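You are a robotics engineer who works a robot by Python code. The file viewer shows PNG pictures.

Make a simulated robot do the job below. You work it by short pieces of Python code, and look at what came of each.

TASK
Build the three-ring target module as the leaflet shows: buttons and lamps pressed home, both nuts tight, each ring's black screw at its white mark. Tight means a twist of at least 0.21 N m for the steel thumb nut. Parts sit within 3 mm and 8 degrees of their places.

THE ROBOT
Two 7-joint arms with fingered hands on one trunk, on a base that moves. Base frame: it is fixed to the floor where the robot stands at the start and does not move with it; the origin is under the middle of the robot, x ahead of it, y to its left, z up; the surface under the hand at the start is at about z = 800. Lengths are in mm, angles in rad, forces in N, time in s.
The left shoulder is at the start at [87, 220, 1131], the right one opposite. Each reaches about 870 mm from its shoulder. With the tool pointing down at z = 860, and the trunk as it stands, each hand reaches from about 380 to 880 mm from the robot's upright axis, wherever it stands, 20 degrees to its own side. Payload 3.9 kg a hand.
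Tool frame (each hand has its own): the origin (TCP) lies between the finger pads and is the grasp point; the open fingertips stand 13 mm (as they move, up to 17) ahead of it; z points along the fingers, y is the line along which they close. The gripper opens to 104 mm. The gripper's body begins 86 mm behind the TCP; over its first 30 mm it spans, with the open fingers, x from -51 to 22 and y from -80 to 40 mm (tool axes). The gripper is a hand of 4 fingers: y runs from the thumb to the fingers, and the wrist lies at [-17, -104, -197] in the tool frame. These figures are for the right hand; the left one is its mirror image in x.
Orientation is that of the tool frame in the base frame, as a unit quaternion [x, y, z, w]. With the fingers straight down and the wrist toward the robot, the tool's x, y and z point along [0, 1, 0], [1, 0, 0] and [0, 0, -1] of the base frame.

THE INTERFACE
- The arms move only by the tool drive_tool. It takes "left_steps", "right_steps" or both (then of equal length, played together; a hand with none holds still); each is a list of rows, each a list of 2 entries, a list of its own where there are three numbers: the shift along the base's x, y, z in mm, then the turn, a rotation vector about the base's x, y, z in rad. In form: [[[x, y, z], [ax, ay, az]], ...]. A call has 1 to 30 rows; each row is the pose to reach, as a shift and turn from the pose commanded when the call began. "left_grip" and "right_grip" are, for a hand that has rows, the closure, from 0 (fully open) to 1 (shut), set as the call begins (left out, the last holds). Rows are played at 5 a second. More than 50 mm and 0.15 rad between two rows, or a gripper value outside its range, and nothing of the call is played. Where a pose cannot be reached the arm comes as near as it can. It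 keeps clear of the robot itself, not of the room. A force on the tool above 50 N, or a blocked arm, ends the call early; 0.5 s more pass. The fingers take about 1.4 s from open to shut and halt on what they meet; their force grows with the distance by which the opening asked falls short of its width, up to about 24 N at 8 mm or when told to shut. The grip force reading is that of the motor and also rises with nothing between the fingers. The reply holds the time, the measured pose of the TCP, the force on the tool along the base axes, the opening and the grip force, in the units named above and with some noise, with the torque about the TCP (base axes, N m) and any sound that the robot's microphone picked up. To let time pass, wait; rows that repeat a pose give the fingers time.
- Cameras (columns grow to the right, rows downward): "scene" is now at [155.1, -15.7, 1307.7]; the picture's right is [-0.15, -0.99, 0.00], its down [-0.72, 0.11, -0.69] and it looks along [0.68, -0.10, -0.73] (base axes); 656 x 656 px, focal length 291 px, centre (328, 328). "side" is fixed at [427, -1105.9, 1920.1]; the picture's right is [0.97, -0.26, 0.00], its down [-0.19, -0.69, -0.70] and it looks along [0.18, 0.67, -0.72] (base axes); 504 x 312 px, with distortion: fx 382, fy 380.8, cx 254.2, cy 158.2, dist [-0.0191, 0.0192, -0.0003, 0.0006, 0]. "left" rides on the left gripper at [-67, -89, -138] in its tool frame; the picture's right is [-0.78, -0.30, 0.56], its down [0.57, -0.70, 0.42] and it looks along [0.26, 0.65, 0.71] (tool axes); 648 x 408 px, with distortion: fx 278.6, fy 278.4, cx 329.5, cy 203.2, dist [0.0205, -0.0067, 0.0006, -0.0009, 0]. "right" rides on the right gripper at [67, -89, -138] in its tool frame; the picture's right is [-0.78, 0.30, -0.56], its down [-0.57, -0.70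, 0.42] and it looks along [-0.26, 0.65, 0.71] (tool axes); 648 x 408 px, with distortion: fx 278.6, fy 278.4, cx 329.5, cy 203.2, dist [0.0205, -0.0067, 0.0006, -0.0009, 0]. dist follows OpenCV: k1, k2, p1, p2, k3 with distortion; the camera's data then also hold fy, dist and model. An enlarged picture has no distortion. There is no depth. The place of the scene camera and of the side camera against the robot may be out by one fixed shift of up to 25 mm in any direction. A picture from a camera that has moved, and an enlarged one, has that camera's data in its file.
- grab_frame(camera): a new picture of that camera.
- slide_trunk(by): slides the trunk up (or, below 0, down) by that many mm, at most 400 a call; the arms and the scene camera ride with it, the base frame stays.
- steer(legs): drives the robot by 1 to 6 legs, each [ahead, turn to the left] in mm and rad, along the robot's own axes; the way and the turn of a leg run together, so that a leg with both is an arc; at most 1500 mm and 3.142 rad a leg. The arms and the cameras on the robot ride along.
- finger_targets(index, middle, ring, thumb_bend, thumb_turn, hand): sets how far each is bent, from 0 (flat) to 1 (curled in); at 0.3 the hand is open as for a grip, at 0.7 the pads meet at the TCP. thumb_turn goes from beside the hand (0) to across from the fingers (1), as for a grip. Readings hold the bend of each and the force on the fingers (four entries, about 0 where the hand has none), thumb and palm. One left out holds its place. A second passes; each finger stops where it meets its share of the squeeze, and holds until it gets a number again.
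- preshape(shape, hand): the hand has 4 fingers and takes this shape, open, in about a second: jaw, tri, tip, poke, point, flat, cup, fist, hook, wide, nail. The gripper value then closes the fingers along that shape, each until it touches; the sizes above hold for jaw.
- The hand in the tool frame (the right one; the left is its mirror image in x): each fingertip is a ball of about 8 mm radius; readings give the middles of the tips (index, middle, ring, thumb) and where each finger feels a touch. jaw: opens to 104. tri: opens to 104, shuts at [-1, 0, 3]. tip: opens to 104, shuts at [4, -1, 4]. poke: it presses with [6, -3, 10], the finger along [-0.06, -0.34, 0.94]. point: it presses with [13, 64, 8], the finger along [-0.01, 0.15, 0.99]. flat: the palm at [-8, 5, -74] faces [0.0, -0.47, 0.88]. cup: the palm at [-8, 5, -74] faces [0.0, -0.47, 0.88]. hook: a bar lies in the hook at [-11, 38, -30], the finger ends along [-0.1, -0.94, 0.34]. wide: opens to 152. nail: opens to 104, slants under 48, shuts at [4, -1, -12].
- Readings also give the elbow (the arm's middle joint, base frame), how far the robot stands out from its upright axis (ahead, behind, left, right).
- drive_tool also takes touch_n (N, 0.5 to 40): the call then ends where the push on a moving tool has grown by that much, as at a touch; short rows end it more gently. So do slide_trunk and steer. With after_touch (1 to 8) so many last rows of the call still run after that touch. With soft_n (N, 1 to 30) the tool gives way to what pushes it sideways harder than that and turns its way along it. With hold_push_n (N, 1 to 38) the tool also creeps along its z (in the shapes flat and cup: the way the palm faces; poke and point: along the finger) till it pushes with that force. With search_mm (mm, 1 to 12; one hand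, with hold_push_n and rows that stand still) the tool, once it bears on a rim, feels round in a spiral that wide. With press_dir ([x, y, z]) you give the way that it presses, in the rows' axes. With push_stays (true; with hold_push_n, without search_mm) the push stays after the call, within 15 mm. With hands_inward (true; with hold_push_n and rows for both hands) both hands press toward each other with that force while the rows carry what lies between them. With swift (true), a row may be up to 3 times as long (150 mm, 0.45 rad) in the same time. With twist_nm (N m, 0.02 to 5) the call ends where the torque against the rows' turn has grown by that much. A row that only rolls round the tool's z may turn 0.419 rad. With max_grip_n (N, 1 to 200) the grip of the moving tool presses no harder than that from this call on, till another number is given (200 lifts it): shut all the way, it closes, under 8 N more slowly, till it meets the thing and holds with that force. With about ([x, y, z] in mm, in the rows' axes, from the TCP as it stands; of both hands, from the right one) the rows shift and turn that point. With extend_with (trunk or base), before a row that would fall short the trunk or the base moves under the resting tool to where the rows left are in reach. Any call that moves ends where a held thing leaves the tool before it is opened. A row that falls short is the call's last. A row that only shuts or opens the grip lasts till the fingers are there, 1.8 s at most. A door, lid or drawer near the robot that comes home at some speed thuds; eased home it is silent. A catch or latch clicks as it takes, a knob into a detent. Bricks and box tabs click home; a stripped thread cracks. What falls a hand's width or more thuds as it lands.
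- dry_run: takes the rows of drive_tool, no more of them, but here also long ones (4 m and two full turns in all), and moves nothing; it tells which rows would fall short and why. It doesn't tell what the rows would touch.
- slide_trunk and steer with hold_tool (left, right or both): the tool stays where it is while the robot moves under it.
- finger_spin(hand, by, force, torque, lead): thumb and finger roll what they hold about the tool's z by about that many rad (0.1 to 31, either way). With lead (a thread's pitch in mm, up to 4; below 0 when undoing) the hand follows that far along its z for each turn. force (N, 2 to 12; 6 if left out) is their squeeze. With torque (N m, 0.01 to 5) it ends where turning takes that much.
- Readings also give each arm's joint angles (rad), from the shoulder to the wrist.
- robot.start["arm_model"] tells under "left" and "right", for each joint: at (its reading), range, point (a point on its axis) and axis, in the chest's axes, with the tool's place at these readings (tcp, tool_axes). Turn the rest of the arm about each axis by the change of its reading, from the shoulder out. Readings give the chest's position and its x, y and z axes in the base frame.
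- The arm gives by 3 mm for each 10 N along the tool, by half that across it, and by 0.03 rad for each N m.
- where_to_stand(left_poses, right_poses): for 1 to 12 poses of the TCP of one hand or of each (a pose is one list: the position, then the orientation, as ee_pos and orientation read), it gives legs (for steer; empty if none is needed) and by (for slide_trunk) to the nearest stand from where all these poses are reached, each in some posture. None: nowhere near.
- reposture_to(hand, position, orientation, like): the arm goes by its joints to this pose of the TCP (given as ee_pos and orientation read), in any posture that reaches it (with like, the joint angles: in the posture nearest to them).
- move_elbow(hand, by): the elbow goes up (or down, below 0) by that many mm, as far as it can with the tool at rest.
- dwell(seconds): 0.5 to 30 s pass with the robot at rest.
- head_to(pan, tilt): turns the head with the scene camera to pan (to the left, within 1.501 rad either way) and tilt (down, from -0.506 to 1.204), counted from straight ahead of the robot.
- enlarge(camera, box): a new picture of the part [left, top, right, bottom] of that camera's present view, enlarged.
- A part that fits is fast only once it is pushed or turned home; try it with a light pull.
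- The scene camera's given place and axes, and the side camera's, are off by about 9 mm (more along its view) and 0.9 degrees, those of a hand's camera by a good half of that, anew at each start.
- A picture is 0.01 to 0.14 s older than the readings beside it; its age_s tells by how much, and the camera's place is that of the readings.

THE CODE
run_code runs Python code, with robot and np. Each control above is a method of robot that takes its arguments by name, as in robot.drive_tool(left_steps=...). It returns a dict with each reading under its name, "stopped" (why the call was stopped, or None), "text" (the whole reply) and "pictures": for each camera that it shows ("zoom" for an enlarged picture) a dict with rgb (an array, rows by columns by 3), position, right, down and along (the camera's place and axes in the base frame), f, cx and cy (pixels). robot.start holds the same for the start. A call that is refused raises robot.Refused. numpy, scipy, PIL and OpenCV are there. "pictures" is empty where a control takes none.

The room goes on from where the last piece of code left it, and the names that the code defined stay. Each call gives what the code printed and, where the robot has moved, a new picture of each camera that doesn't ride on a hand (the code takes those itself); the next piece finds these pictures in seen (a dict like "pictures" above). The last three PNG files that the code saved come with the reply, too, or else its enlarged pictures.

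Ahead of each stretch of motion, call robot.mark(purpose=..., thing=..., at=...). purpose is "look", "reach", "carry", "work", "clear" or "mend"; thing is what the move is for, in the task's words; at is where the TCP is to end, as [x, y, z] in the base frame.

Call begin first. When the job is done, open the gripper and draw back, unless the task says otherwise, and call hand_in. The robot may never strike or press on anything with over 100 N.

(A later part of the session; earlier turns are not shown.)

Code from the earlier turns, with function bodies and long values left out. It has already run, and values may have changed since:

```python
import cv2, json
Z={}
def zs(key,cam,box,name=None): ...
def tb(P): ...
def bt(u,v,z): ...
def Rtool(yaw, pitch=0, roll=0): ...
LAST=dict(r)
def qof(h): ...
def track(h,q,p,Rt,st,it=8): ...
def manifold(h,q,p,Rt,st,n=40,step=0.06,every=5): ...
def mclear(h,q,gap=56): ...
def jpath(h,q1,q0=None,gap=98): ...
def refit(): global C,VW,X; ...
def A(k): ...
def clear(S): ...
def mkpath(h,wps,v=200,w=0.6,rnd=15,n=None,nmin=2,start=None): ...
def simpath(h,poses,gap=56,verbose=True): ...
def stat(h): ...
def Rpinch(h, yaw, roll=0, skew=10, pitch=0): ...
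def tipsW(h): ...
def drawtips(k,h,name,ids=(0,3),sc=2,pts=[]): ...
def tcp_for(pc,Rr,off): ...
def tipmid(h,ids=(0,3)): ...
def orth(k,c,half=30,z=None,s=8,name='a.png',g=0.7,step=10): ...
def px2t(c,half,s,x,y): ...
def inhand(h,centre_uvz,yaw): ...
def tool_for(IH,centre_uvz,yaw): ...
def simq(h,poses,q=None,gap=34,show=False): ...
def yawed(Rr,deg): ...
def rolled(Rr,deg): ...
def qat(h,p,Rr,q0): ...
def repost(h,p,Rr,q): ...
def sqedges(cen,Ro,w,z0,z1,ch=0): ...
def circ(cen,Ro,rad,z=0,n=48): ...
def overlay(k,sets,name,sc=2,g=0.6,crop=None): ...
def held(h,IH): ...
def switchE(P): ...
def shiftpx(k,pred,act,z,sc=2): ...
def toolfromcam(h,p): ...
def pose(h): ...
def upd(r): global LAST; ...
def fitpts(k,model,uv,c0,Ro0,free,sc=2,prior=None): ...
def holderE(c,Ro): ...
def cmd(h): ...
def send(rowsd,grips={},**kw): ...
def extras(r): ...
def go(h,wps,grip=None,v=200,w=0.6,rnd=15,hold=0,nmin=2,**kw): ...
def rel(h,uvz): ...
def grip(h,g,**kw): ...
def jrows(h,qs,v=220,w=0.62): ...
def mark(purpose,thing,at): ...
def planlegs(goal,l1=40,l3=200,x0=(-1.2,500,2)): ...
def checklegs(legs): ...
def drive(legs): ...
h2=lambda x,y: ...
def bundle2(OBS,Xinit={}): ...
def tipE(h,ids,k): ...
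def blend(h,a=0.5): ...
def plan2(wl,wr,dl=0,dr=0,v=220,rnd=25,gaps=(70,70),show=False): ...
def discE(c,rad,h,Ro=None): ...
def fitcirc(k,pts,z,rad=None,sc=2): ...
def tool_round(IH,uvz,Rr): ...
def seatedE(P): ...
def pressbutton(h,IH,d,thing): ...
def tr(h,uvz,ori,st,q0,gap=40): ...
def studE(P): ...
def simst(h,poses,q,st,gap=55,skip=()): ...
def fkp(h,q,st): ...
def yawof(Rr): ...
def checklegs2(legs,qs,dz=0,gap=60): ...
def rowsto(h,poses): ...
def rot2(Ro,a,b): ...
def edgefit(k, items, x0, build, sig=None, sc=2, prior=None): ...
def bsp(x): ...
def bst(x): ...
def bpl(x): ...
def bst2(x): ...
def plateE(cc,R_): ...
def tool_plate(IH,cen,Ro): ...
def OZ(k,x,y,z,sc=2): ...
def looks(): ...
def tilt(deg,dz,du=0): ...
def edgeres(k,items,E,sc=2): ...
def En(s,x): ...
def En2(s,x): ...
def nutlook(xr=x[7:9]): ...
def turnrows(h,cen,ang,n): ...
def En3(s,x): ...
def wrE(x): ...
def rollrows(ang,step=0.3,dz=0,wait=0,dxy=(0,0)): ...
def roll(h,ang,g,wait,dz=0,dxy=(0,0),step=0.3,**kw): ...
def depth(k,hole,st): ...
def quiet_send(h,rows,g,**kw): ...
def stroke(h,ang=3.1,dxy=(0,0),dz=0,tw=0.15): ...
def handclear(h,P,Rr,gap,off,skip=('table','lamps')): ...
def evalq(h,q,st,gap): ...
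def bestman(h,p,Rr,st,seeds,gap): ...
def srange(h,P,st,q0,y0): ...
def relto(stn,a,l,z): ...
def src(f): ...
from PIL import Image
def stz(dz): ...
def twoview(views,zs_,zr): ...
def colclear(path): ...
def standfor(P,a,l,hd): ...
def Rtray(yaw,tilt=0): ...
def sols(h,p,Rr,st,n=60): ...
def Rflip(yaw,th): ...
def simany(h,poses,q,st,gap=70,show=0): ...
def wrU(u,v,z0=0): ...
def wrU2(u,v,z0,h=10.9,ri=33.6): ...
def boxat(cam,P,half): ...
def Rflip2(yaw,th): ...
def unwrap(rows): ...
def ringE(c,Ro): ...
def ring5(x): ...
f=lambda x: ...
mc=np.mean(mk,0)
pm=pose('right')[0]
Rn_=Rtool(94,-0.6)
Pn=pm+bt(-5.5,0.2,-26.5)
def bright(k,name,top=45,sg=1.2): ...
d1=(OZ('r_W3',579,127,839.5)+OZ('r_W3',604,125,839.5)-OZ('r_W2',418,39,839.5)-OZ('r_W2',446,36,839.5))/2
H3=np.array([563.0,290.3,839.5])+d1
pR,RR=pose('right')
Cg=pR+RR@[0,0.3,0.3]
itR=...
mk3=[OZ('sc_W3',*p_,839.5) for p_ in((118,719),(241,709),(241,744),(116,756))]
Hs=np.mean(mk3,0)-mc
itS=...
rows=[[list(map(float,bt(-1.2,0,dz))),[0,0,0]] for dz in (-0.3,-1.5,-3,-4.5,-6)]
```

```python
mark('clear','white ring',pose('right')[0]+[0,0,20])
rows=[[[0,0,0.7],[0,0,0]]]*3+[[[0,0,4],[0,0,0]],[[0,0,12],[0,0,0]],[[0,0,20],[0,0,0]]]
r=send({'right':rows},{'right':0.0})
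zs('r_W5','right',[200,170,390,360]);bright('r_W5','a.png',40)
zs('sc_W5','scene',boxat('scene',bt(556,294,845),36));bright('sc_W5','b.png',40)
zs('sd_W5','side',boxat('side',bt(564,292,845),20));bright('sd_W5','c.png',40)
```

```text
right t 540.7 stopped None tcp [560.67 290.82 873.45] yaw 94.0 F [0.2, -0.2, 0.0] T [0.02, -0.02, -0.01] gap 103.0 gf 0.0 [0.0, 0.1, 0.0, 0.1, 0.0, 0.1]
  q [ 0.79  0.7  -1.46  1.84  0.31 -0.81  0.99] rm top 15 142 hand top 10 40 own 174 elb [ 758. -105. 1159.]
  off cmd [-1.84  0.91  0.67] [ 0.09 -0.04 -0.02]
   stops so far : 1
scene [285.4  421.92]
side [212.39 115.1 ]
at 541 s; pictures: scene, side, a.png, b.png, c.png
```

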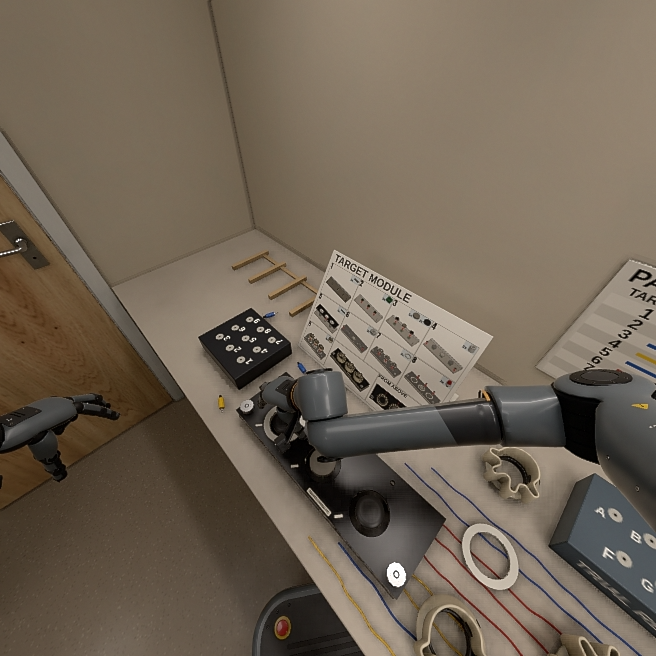

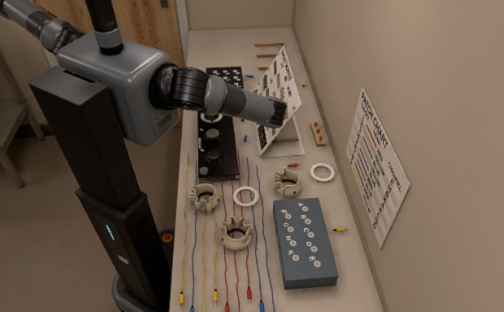

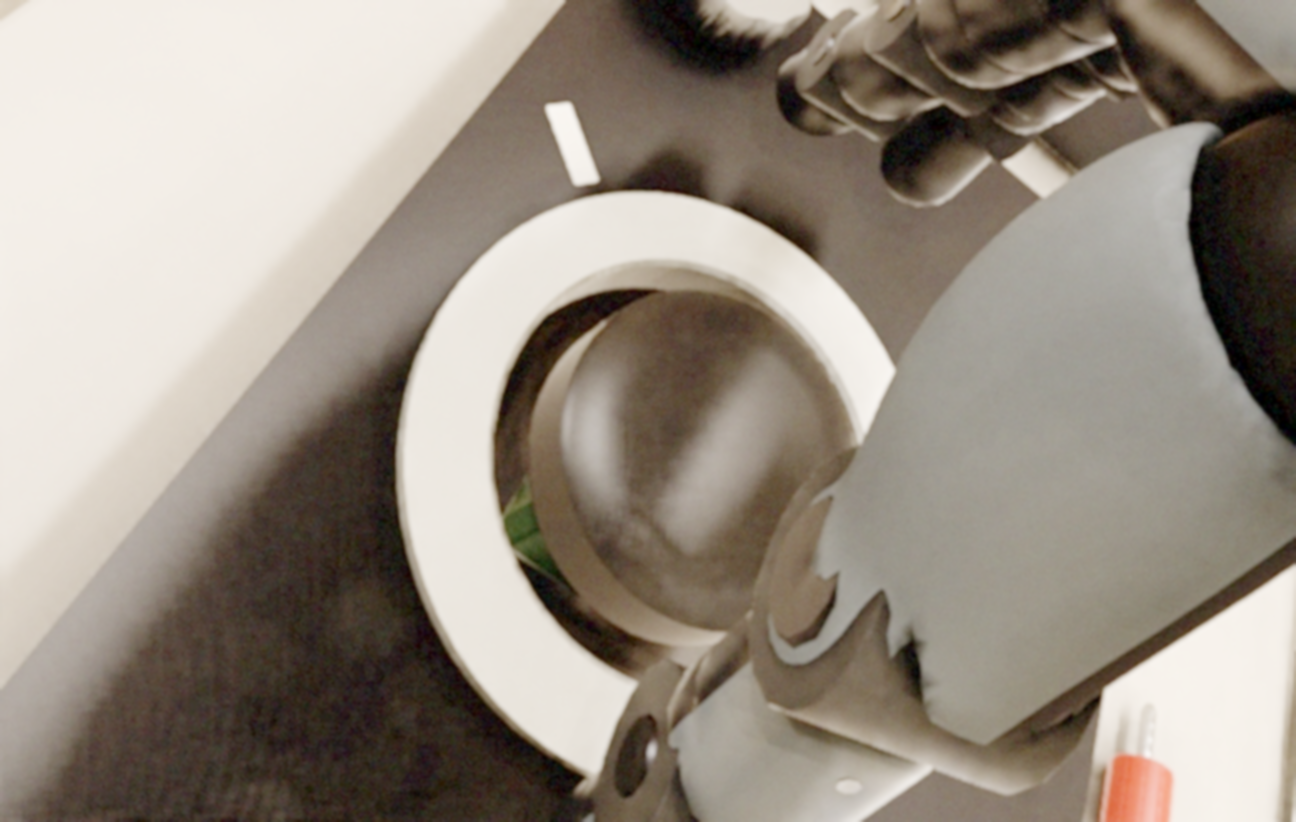

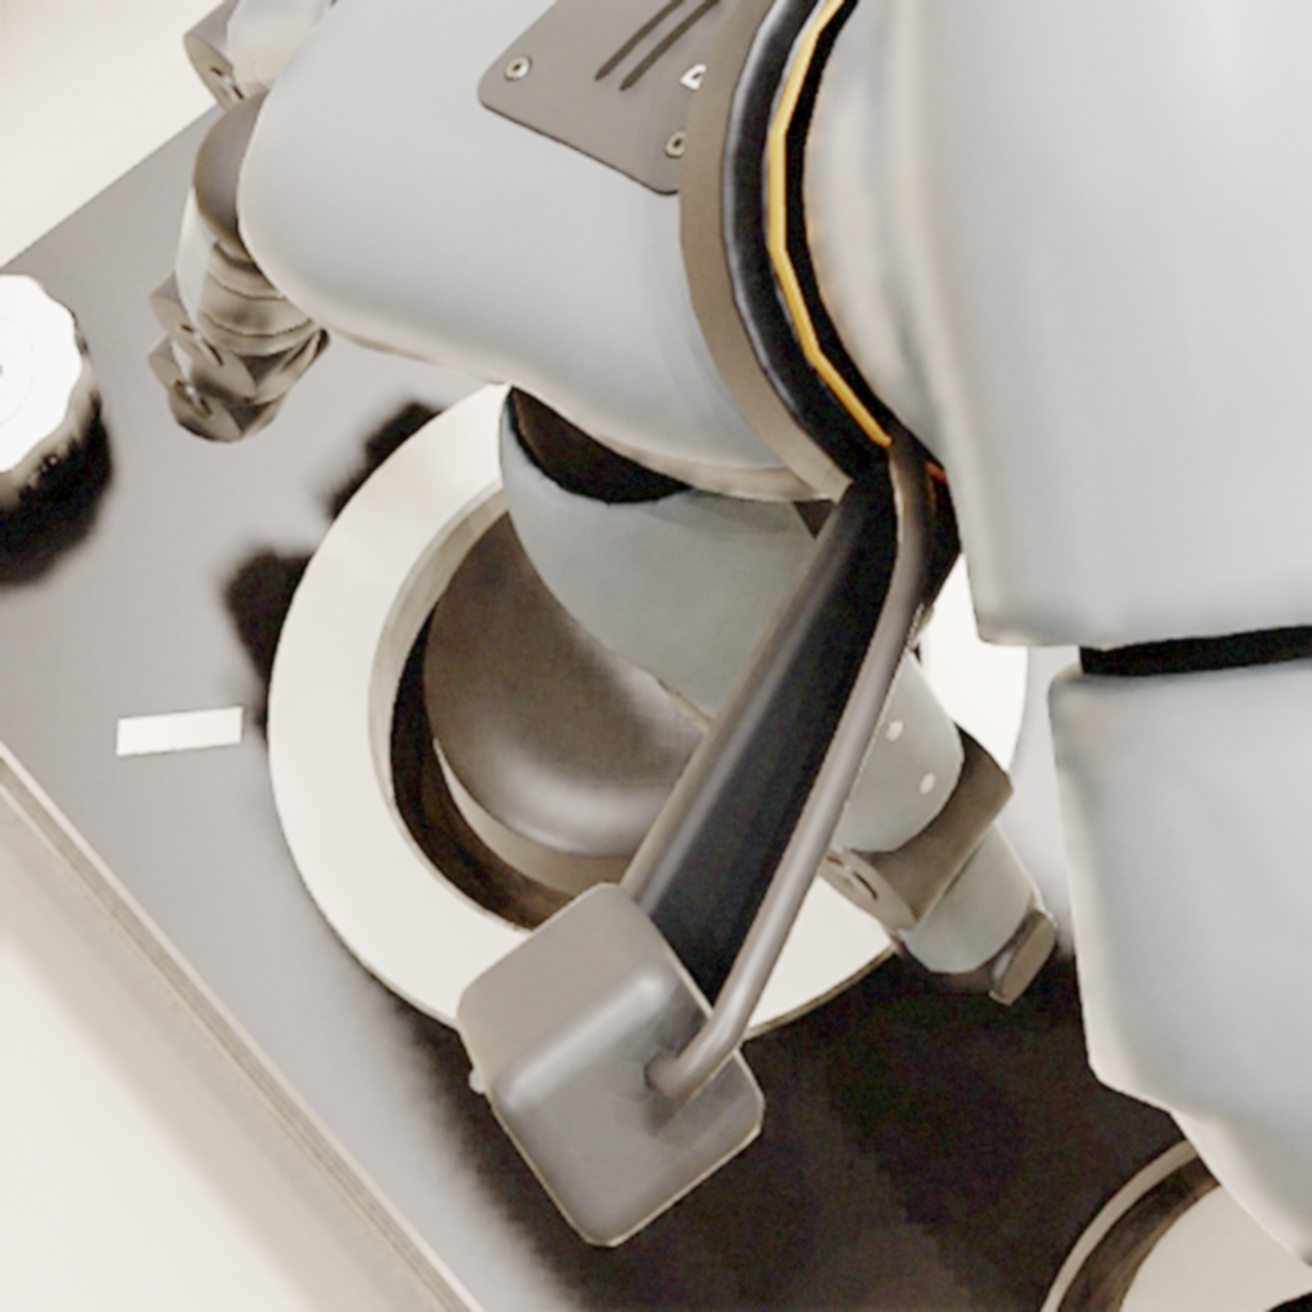

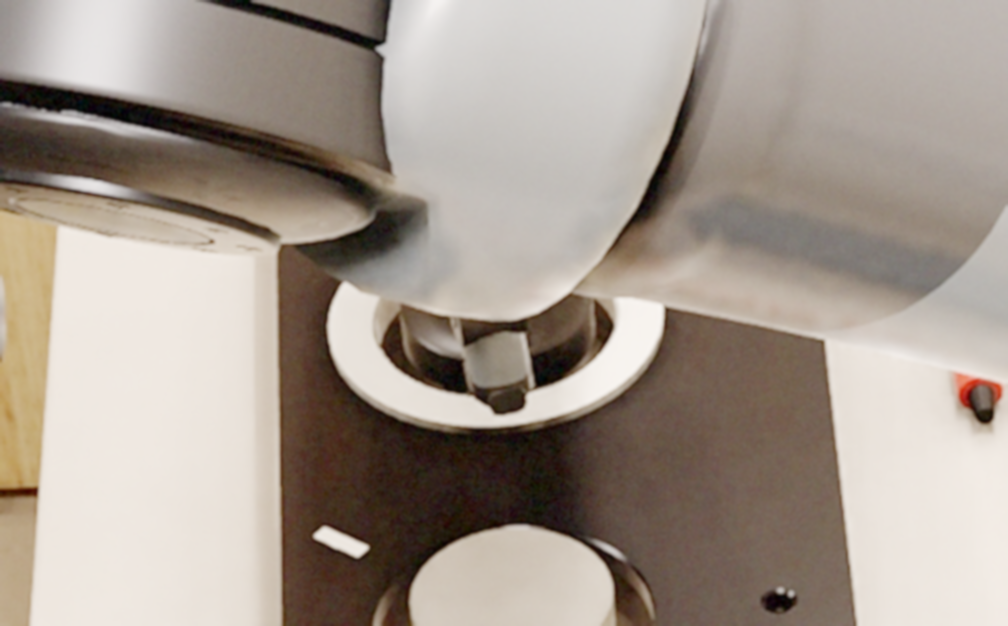

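```python
WF=np.array([669,-151.7]);yw=112
for y_ in(95,105,112,120,130): print(y_,handclear('right',bt(*WF,812),Rtool(y_),104,np.zeros(3)))
Rg=Rtool(yw,-0.4)
wps=[(bt(566,285,905),None),(bt(660,40,905),Rtool(118,-0.4)),(bt(WF[0],WF[1]+8,885),Rg),(bt(*WF,850),Rg)]
rows,ps=mkpath('right',wps,v=230,rnd=25,start=cmd('right'))
print(len(rows),simq('right',ps,gap=104,show=True))
d=robot.dry_run(right_steps=rows);print(d['text'][:200])
```

```text
95 (12, 'top', 13)
105 (16, 'top', 13)
112 (19, 'top', 13)
120 (25, 'top', 13)
130 (33, 'top', 13)
[ 0.8   0.74 -1.45  1.89  0.34 -0.82  0.98] tcp [565. 285. 886.] arm leaf 5 147 hand top 10 53 own 175 elb [ 766. -109. 1168.]
[ 0.8   0.83 -1.45  1.99  0.36 -0.82  0.96] tcp [573. 266. 901.] arm leaf 5 151 hand top 10 69 own 171 elb [ 779. -126. 1182.]
[ 0.78  0.97 -1.46  2.09  0.37 -0.75  0.9 ] tcp [587. 230. 905.] arm leaf 5 163 hand top 10 72 own 157 elb [ 793. -160. 1200.]
[ 0.75  1.11 -1.49  2.18  0.36 -0.65  0.84] tcp [602. 191. 905.] arm top 15 175 hand top 10 73 own 140 elb [ 802. -195. 1221.]
[ 0.72  1.25 -1.52  2.25  0.36 -0.55  0.76] tcp [617. 152. 905.] arm leaf 15 160 hand top 10 73 own 131 elb [ 806. -228. 1246.]
[ 0.71  1.39 -1.56  2.31  0.38 -0.43  0.66] tcp [632. 114. 905.] arm leaf 15 144 hand top 10 73 own 126 elb [ 806. -258. 1274.]
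[ 0.72  1.53 -1.63  2.35  0.41 -0.3   0.54] tcp [646.  75. 905.] arm leaf 15 131 hand top 10 74 own 125 elb [ 801. -283. 1304.]
[ 0.71  1.65 -1.7   2.38  0.42 -0.19  0.44] tcp [658.  35. 904.] arm leaf 15 130 hand top 13 73 own 133 elb [ 792. -305. 1330.]
[ 0.52  1.75 -1.61  2.39  0.25 -0.09  0.51] tcp [662.  -6. 900.] arm leaf 15 145 hand top 13 69 own 139 elb [ 778. -331. 1345.]
[-0.2   1.8  -0.96  2.35  0.01  0.    0.69] tcp [664. -47. 896.] arm r3 15 143 hand top 13 65 own 151 elb [ 756. -362. 1353.]
[-0.96  1.75 -0.27  2.3  -0.02  0.07  0.64] tcp [666. -88. 891.] arm r3 15 139 hand top 13 60 own 171 elb [ 730. -393. 1360.]
[-1.15  1.65 -0.03  2.26 -0.12  0.15  0.63] tcp [693. -80. 907.] arm r3 15 147 hand r3 10 53 own 189 elb [ 710. -415. 1357.]
[-1.15  1.59 -0.19  2.19 -0.14  0.18  0.58] tcp [ 669. -146.  864.] arm r3 15 114 hand top 13 39 own 200 elb [ 697. -428. 1348.]
[-1.07  1.56 -0.29  2.15 -0.14  0.18  0.56] tcp [ 669. -152.  850.] arm rec 15 102 hand top 13 32 own 209 elb [ 695. -431. 1336.]
14 {'q': array([-1.07,  1.56, -0.29,  2.15, -0.14,  0.18,  0.56]), 'emax': np.float64(74.1), 'clear': 32, 'own': 125, 'dq': np.float64(0.76)}
every row is in reach
right fingertips at the last pose, as now bent (base frame): [[613.0, -197.0, 848.0], [635.0, -190.0, 847.0], [669.0, -251.0, 904.0], [651.0, -309.0, 848.0]]
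at 541 s; pictures: scene, side
```

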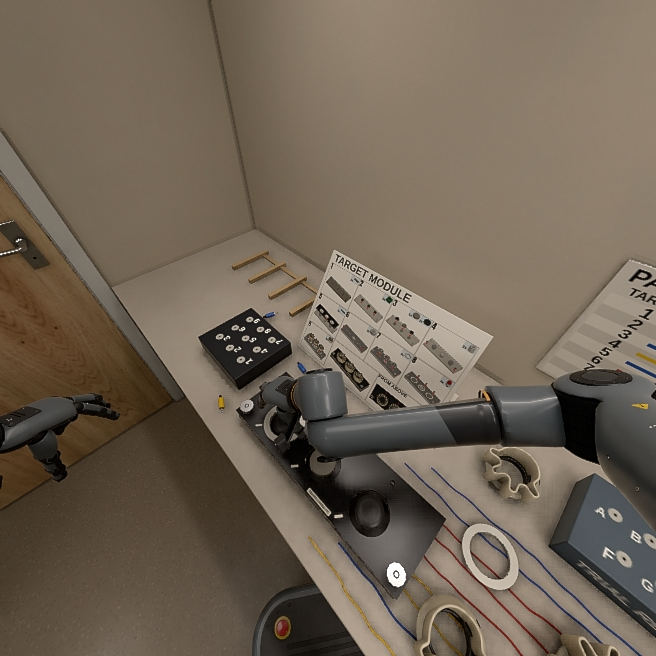

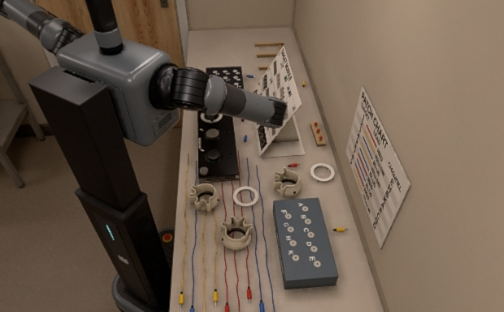

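```python
yw=122;Rg=Rtool(yw,-0.4)
wps=[(bt(566,285,900),None),(bt(665,40,900),Rtool(116,-0.4)),(bt(WF[0]+3,WF[1]+12,885),Rg),(bt(*WF,848),Rg)]
rows,ps=mkpath('right',wps,v=220,rnd=25,start=cmd('right'))
d=robot.dry_run(right_steps=rows);print(d['text'][:200])
if 'every row' in d['text']:
    mark('reach','white ring',bt(*WF,812))
    r=send({'right':rows})
    zs('r_X1','right',[205,190,385,370]);overlay('r_X1',[list(ring5([*WF,810.4,0,0]).values())[:3]],'a.png',g=0.8)
    zs('sc_X1','scene',boxat('scene',bt(556,294,845),36));bright('sc_X1','b.png',40)
```

```text
every row is in reach
right fingertips at the last pose, as now bent (base frame): [[604.0, -203.0, 846.0], [625.0, -192.0, 845.0], [668.0, -245.0, 902.0], [661.0, -305.0, 846.0]]
right t 544.1 stopped None tcp [ 668.35 -152.16  848.6 ] yaw 121.7 F [0.7, 0.0, -0.4] T [0.02, -0.01, -0.01] gap 103.0 gf 0.1 [0.0, 0.0, 0.0, 0.1, 0.0, 0.0]
  q [-0.24  1.85 -1.17  2.29  0.67  0.21 -0.22] ] arm r3 15 95 hand r3 9 50 own 207 elb [ 752. -365. 1368.]
  off cmd [-0.65 -0.46  0.6 ] [ 0.49  0.14 -0.33]
   stops so far : 1
scene [285.3  422.06]
at 544 s; pictures: scene, side, a.png, b.png
```

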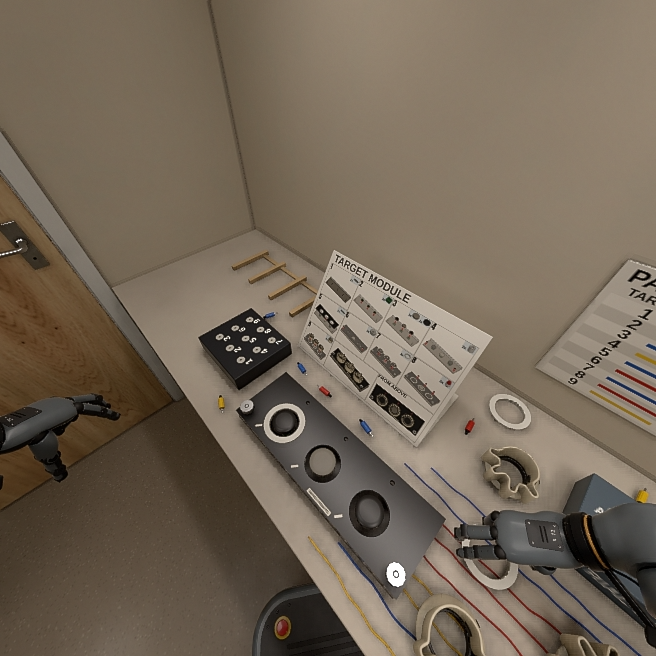

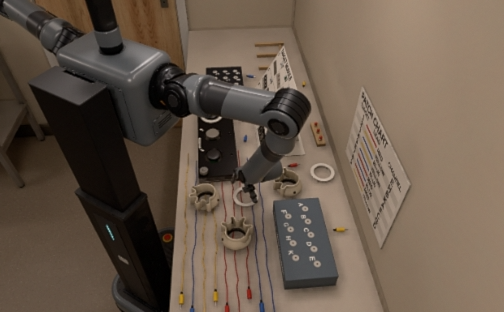

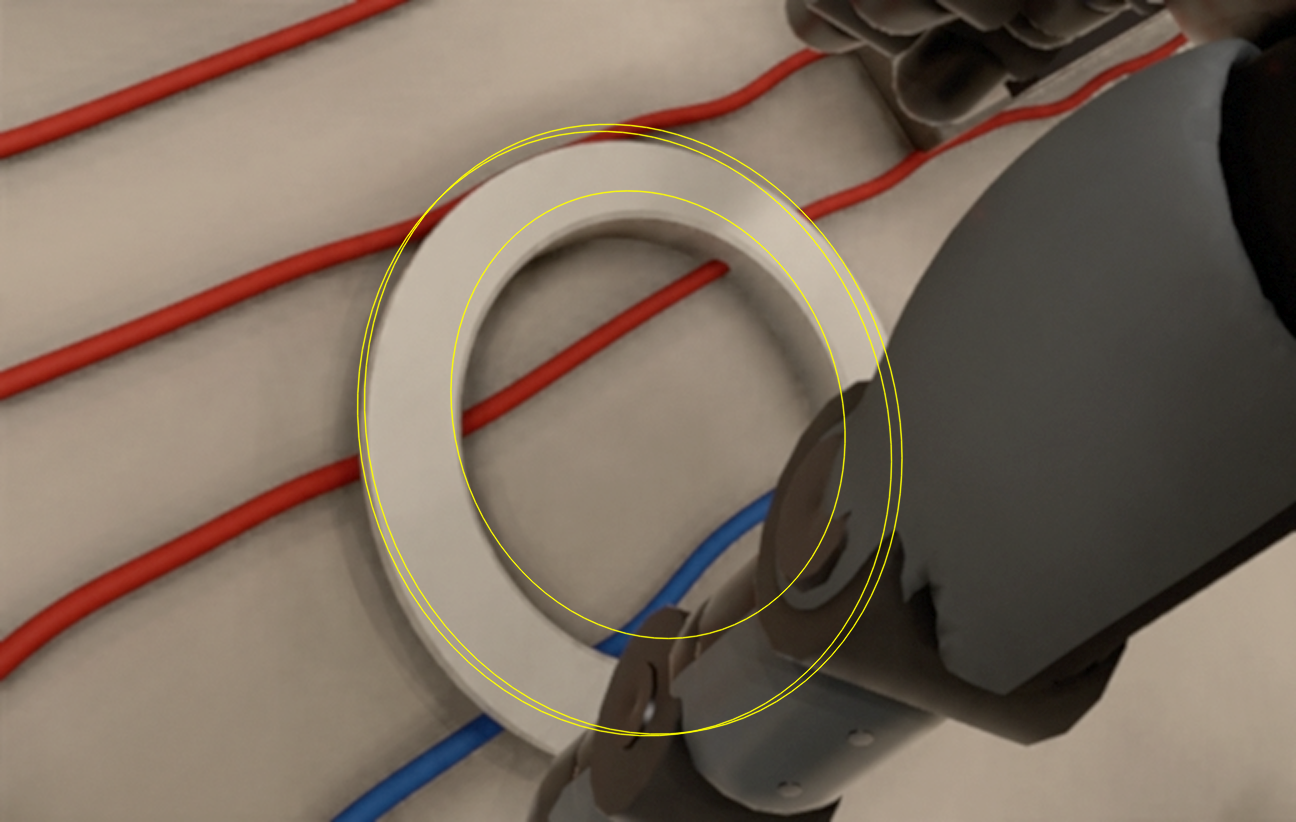

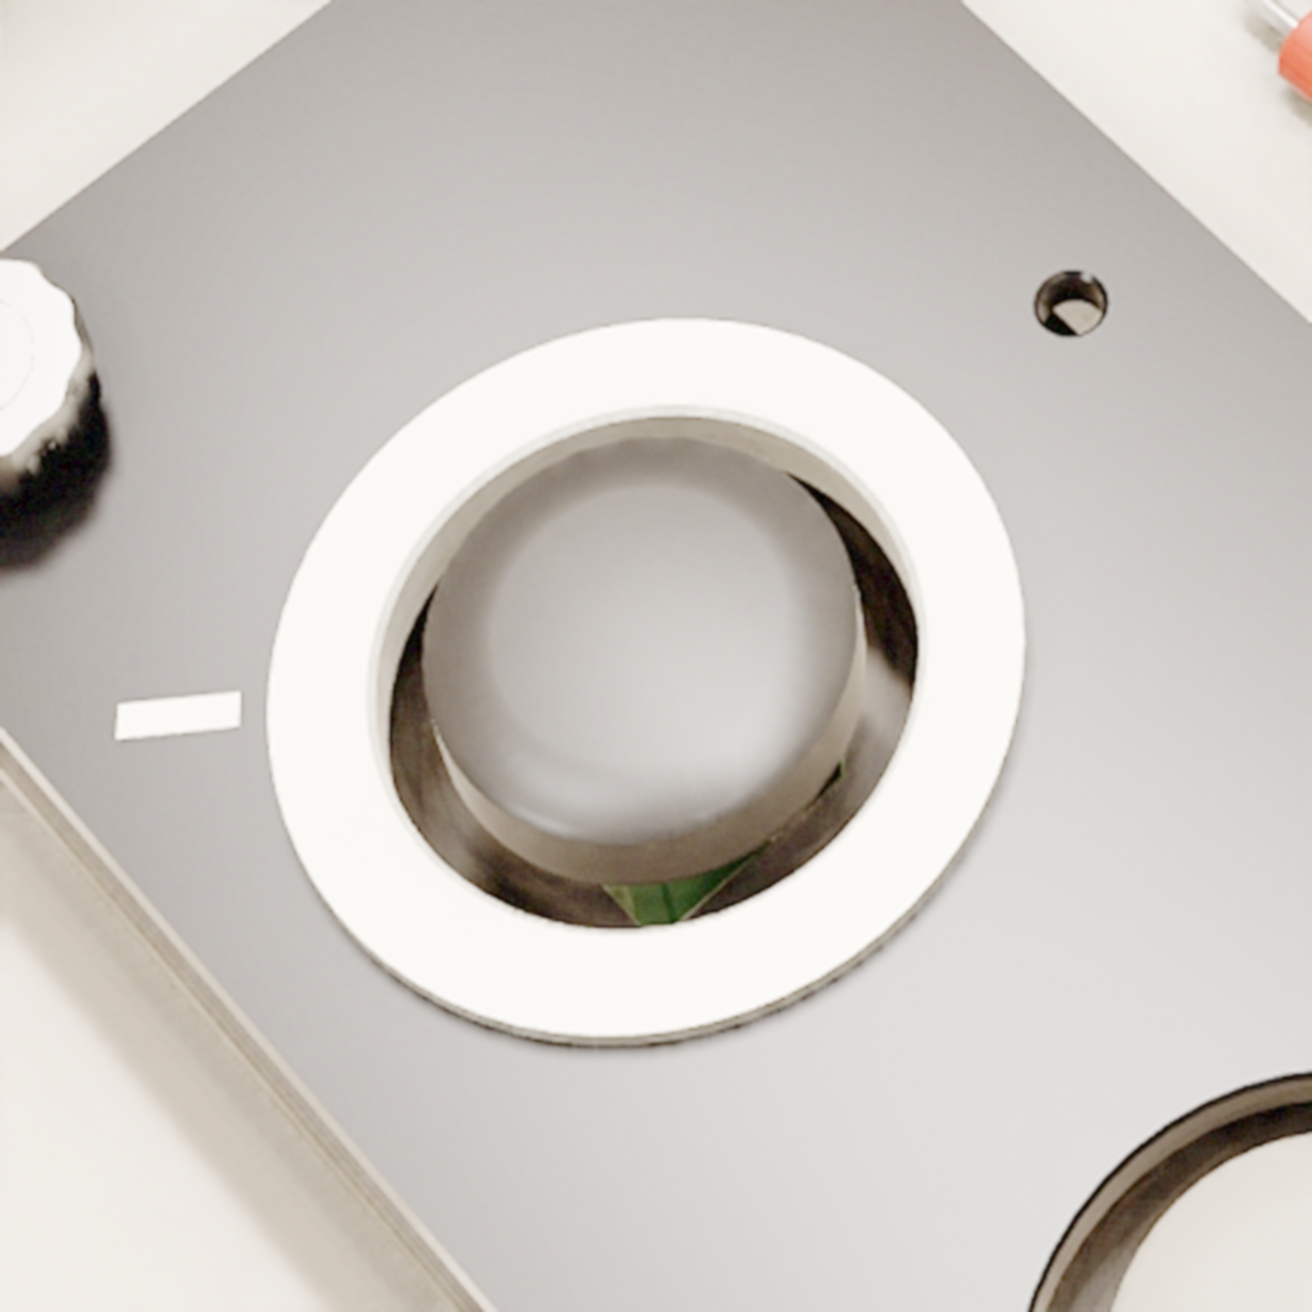

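```python
Hs=(np.mean([OZ('sc_X1',*p_,839.5) for p_ in((117,704),(241,692),(240,726),(115,740))],0)-mc+OZ('sc_X1',1071,303,839.5)-[71.9,0.1,0])/2
pts=[(268,700),(290,570),(370,450),(490,363),(620,321),(750,326),(880,372),(980,470),(1024,620),(1000,770),(920,897),(790,992),(620,1036),(480,1012),(370,935),(295,830)]
for z in(841,842.5,844,846): print(z,tb(fitcirc('sc_X1',pts,z))[:2]-Hs[:2])
itR=[('o',[(480,188),(550,150),(630,140),(720,158),(800,212),(880,335)]),('ob',[(364,420),(375,530),(420,635),(490,716),(550,752),(385,290)]),('ic',[(545,250),(630,219),(710,235)]),('i',[(460,420),(475,510),(525,595),(595,650)])]
x=edgefit('r_X1',itR,[*WF,810.4,0,0],ring5,sig=[30,30,0.02,0.02,0.02]);print(x)
WFm=x[:2].copy()
blend('right',0.5)
Pg=bt(*WFm,816)-Rg@[0.3,0.3,0]
r=go('right',[(Pg+[0,0,14],Rg),(Pg,Rg)],v=90,rnd=5,touch_n=2)
print(tb(tipsW('right')))
zs('r_X2','right',[190,130,410,350]);overlay('r_X2',[list(ring5([*WFm,810.4,0,0]).values())[:3],tipE('right',[0,1,3],'r_X2')],'a.png',g=0.8)
```

```text
circle [555.73 297.11 841.  ] free r 47.5 rms 0.45
841 [0.69 0.65]
circle [555.39 296.43 842.5 ] free r 47.3 rms 0.45
842.5 [ 0.36 -0.03]
circle [555.06 295.75 844.  ] free r 47.2 rms 0.45
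844 [ 0.02 -0.71]
circle [554.61 294.85 846.  ] free r 47.1 rms 0.44
846 [-0.42 -1.61]
rms px 4.37
[ 672.54 -152.98  810.43    0.02    0.02]
right t 545.8 stopped None tcp [ 672.44 -152.49  816.7 ] yaw 121.7 F [0.4, 0.1, 0.2] T [0.03, -0.02, -0.03] gap 103.0 gf 0.2 [0.0, 0.0, 0.1, 0.0, 0.0, 0.0]
  q [-0.18  1.74 -1.23  2.17  0.56  0.2  -0.14] ] arm r3 15 65 hand r3 9 42 own 221 elb [ 753. -371. 1334.]
  off cmd [-0.51  0.58  0.7 ] [ 0.37  0.09 -0.26]
   stops so far : 1
[[ 632.37 -109.74  814.37]
 [ 649.91  -95.34  813.13]
 [ 701.77 -142.99  871.54]
 [ 704.2  -203.26  815.39]]
at 546 s; pictures: scene, side, a.png
```

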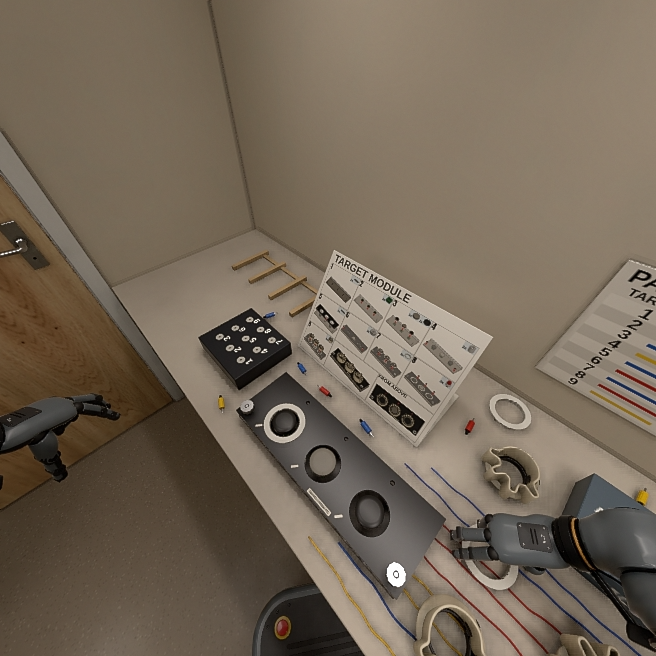

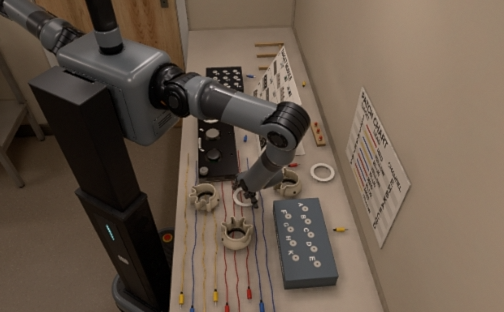

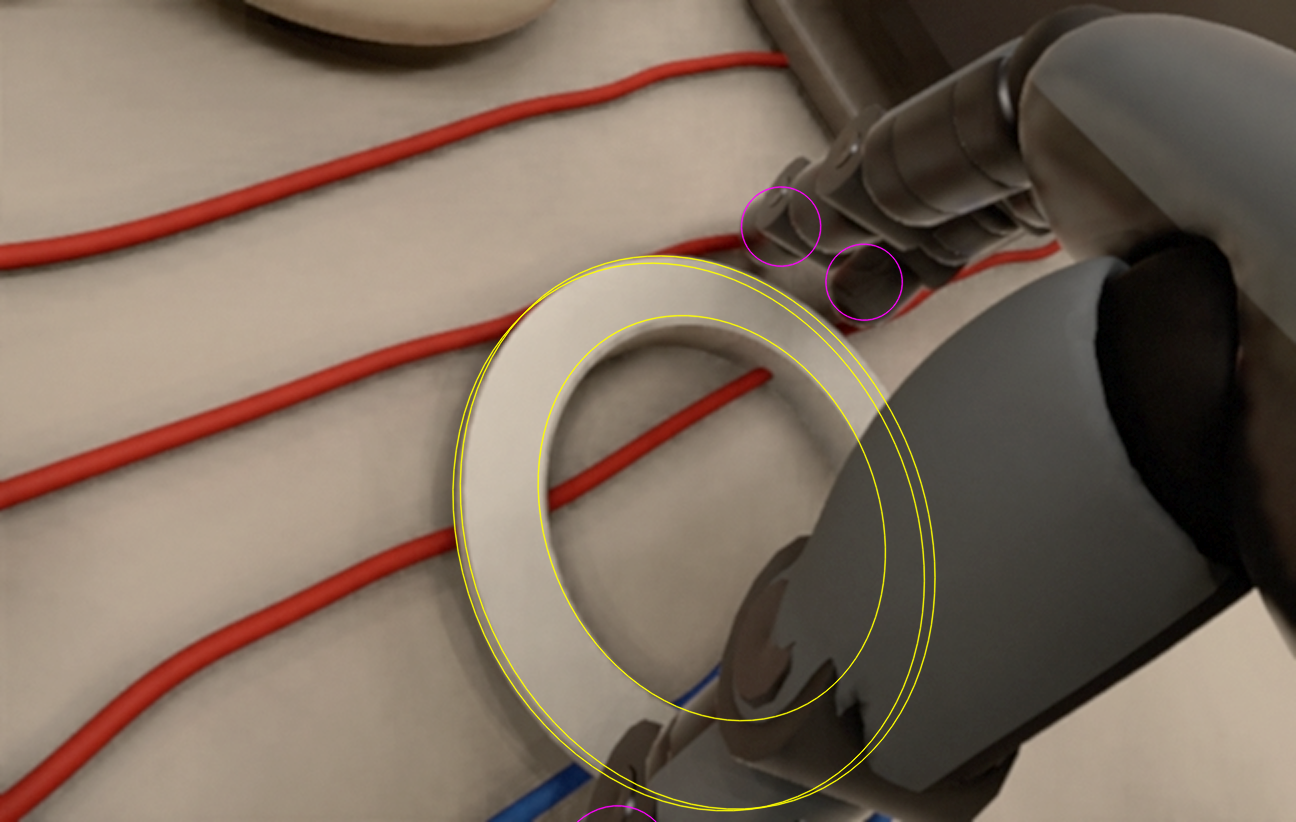

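```python
rows=[[[0,0,dz],[0,0,0]] for dz in (-1.5,-3,-4.5,-6,-7.5)]
r=send({'right':rows},touch_n=1.5)
print(tb(tipsW('right')))
r=send({'right':[[[0,0,0.3],[0,0,0]]]*6},{'right':1},max_grip_n=8)
print(LAST['right_fingertips'],tb(tipsW('right')))
zs('r_X3','right',[190,130,410,350]);overlay('r_X3',[list(ring5([*WFm,810.4,0,0]).values())[:3],tipE('right',[0,1,3],'r_X3')],'a.png',g=0.8)
```

```text
right t 547.3 stopped stopped in row 5 (right hand): the force on the tool changed by as much as was asked; the commanded pose now lies on the row's line, as far along as the tool got tcp [ 673.01 -152.33  812.17] yaw 121.7 F [0.4, 0.2, 0.8] T [0.06, -0.01, -0.01] gap 103.1 gf 0.1 [0.0, 0.5, 0.0, 0.0, 0.0, 0.1]
  q [-0.17  1.72 -1.25  2.15  0.54  0.2  -0.13] ] arm r3 15 60 hand r3 9 42 own 223 elb [ 753. -371. 1329.]
   right_touch : [None, [-11.1, 63.5, 13.1], None, None]
   stops so far : 1
[[ 632.96 -109.55  809.89]
 [ 650.52  -95.16  808.68]
 [ 702.31 -142.93  867.04]
 [ 704.73 -203.13  810.8 ]]
right t 549.1 stopped None tcp [ 670.82 -151.94  813.37] yaw 121.8 F [1.0, 0.4, 0.6] T [-0.04, -0.03, 0.02] gap 90.6 gf 8.2 [2.1, 4.7, 0.0, 0.1, 7.1, 0.0]
  q [-0.17  1.72 -1.25  2.16  0.54  0.2  -0.13] ] arm r3 15 61 hand r3 9 42 own 222 elb [ 753. -371. 1330.]
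  off cmd [-2.19  0.39  0.9 ] [-0.05  0.02  0.08]
   right_touch : [[9.4, 46.6, 2.3], [-9.7, 46.9, 4.5], None, [0.2, -45.2, 0.6]]
   stops so far : 1
[[12.6, 53.5, 5.1], [-10.5, 51.5, 4.0], [-29.6, -7.1, -60.2], [-0.6, -53.4, 3.4]] [[ 631.91 -113.03  809.  ]
 [ 652.61 -102.58  810.11]
 [ 700.08 -143.15  873.51]
 [ 699.43 -196.97  809.23]]
at 549 s; pictures: scene, side, a.png
```

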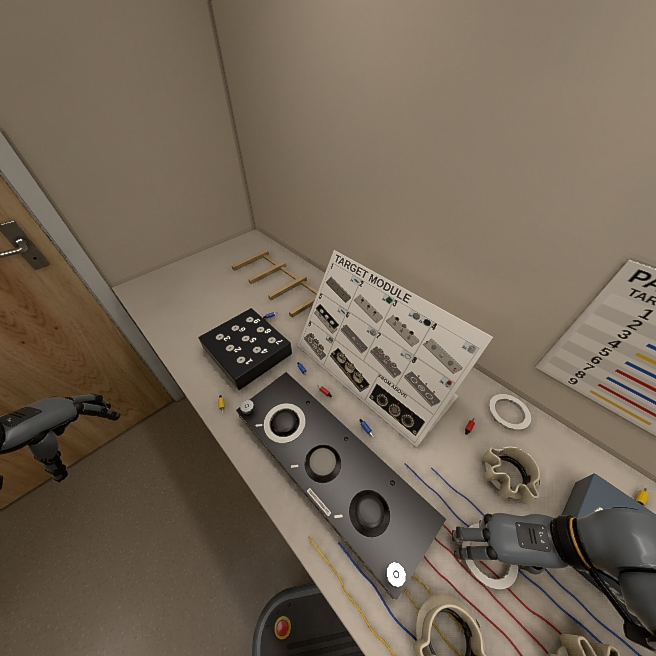

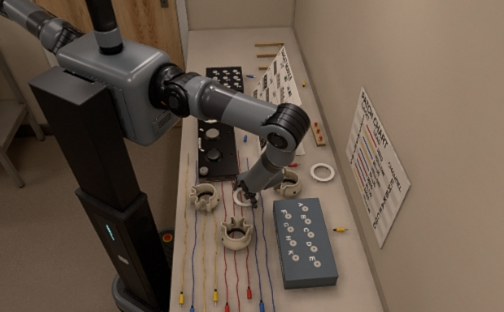

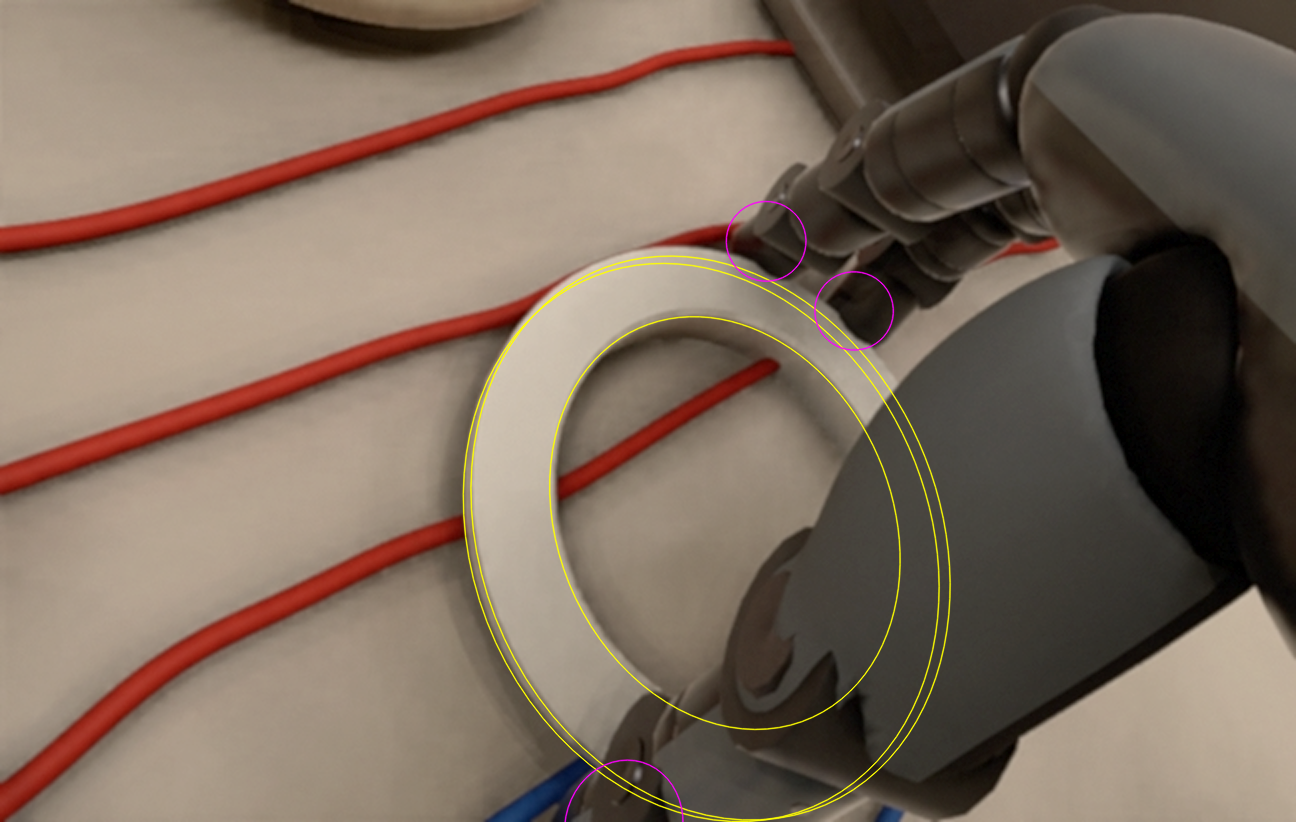

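```python
p0,R0c=cmd('right')
wps=[(p0+[0,0,62],R0c),(bt(640,-20,885),R0c),(bt(568,155,882),R0c),(bt(563.3,165.3,872),R0c)]
rows,ps=mkpath('right',wps,v=210,rnd=22,start=(p0,R0c))
print(len(rows),simq('right',ps,gap=94))
d=robot.dry_run(right_steps=rows);print(d['text'][:200])
if 'every row' in d['text']:
    mark('carry','white ring',bt(563.3,165.3,852))
    r=send({'right':rows})
    print(tb(tipsW('right')))
    zs('r_X4','right',[200,150,390,340]);bright('r_X4','a.png',30)
    zs('sc_X4','scene',boxat('scene',bt(556,171,850),42));bright('sc_X4','b.png',30)
```

```text
12 {'q': array([ 0.21,  0.85, -0.98,  2.16,  0.66, -0.85, -0.07]), 'emax': np.float64(0.0), 'clear': 32, 'own': 91, 'dq': np.float64(0.17)}
every row is in reach
right fingertips at the last pose, as now bent (base frame): [[550.0, 123.0, 867.0], [571.0, 131.0, 868.0], [612.0, 83.0, 933.0], [602.0, 30.0, 868.0]]
right t 552.0 stopped None tcp [563.87 167.21 870.9 ] yaw 121.7 F [0.3, -0.6, -0.7] T [0.02, -0.01, 0.02] gap 91.4 gf 8.2 [2.0, 5.0, 0.0, 0.1, 6.8, 0.1]
  q [ 0.32  0.92 -1.09  2.15  0.67 -0.77  0.02] rm top 15 140 hand top 10 38 own 122 elb [ 749. -239. 1137.]
  off cmd [ 0.57  1.91 -1.1 ] [-0.04 -0.03 -0.02]
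   right_touch : [[9.6, 46.1, 3.1], [-10.0, 47.5, 4.4], None, [-1.0, -45.7, 1.8]]
   stops so far : 1
[[525.03 206.18 866.51]
 [545.74 216.59 867.64]
 [591.63 179.06 935.32]
 [592.41 122.13 866.77]]
scene [323.09 461.03]
at 552 s; pictures: scene, side, a.png, b.png
```

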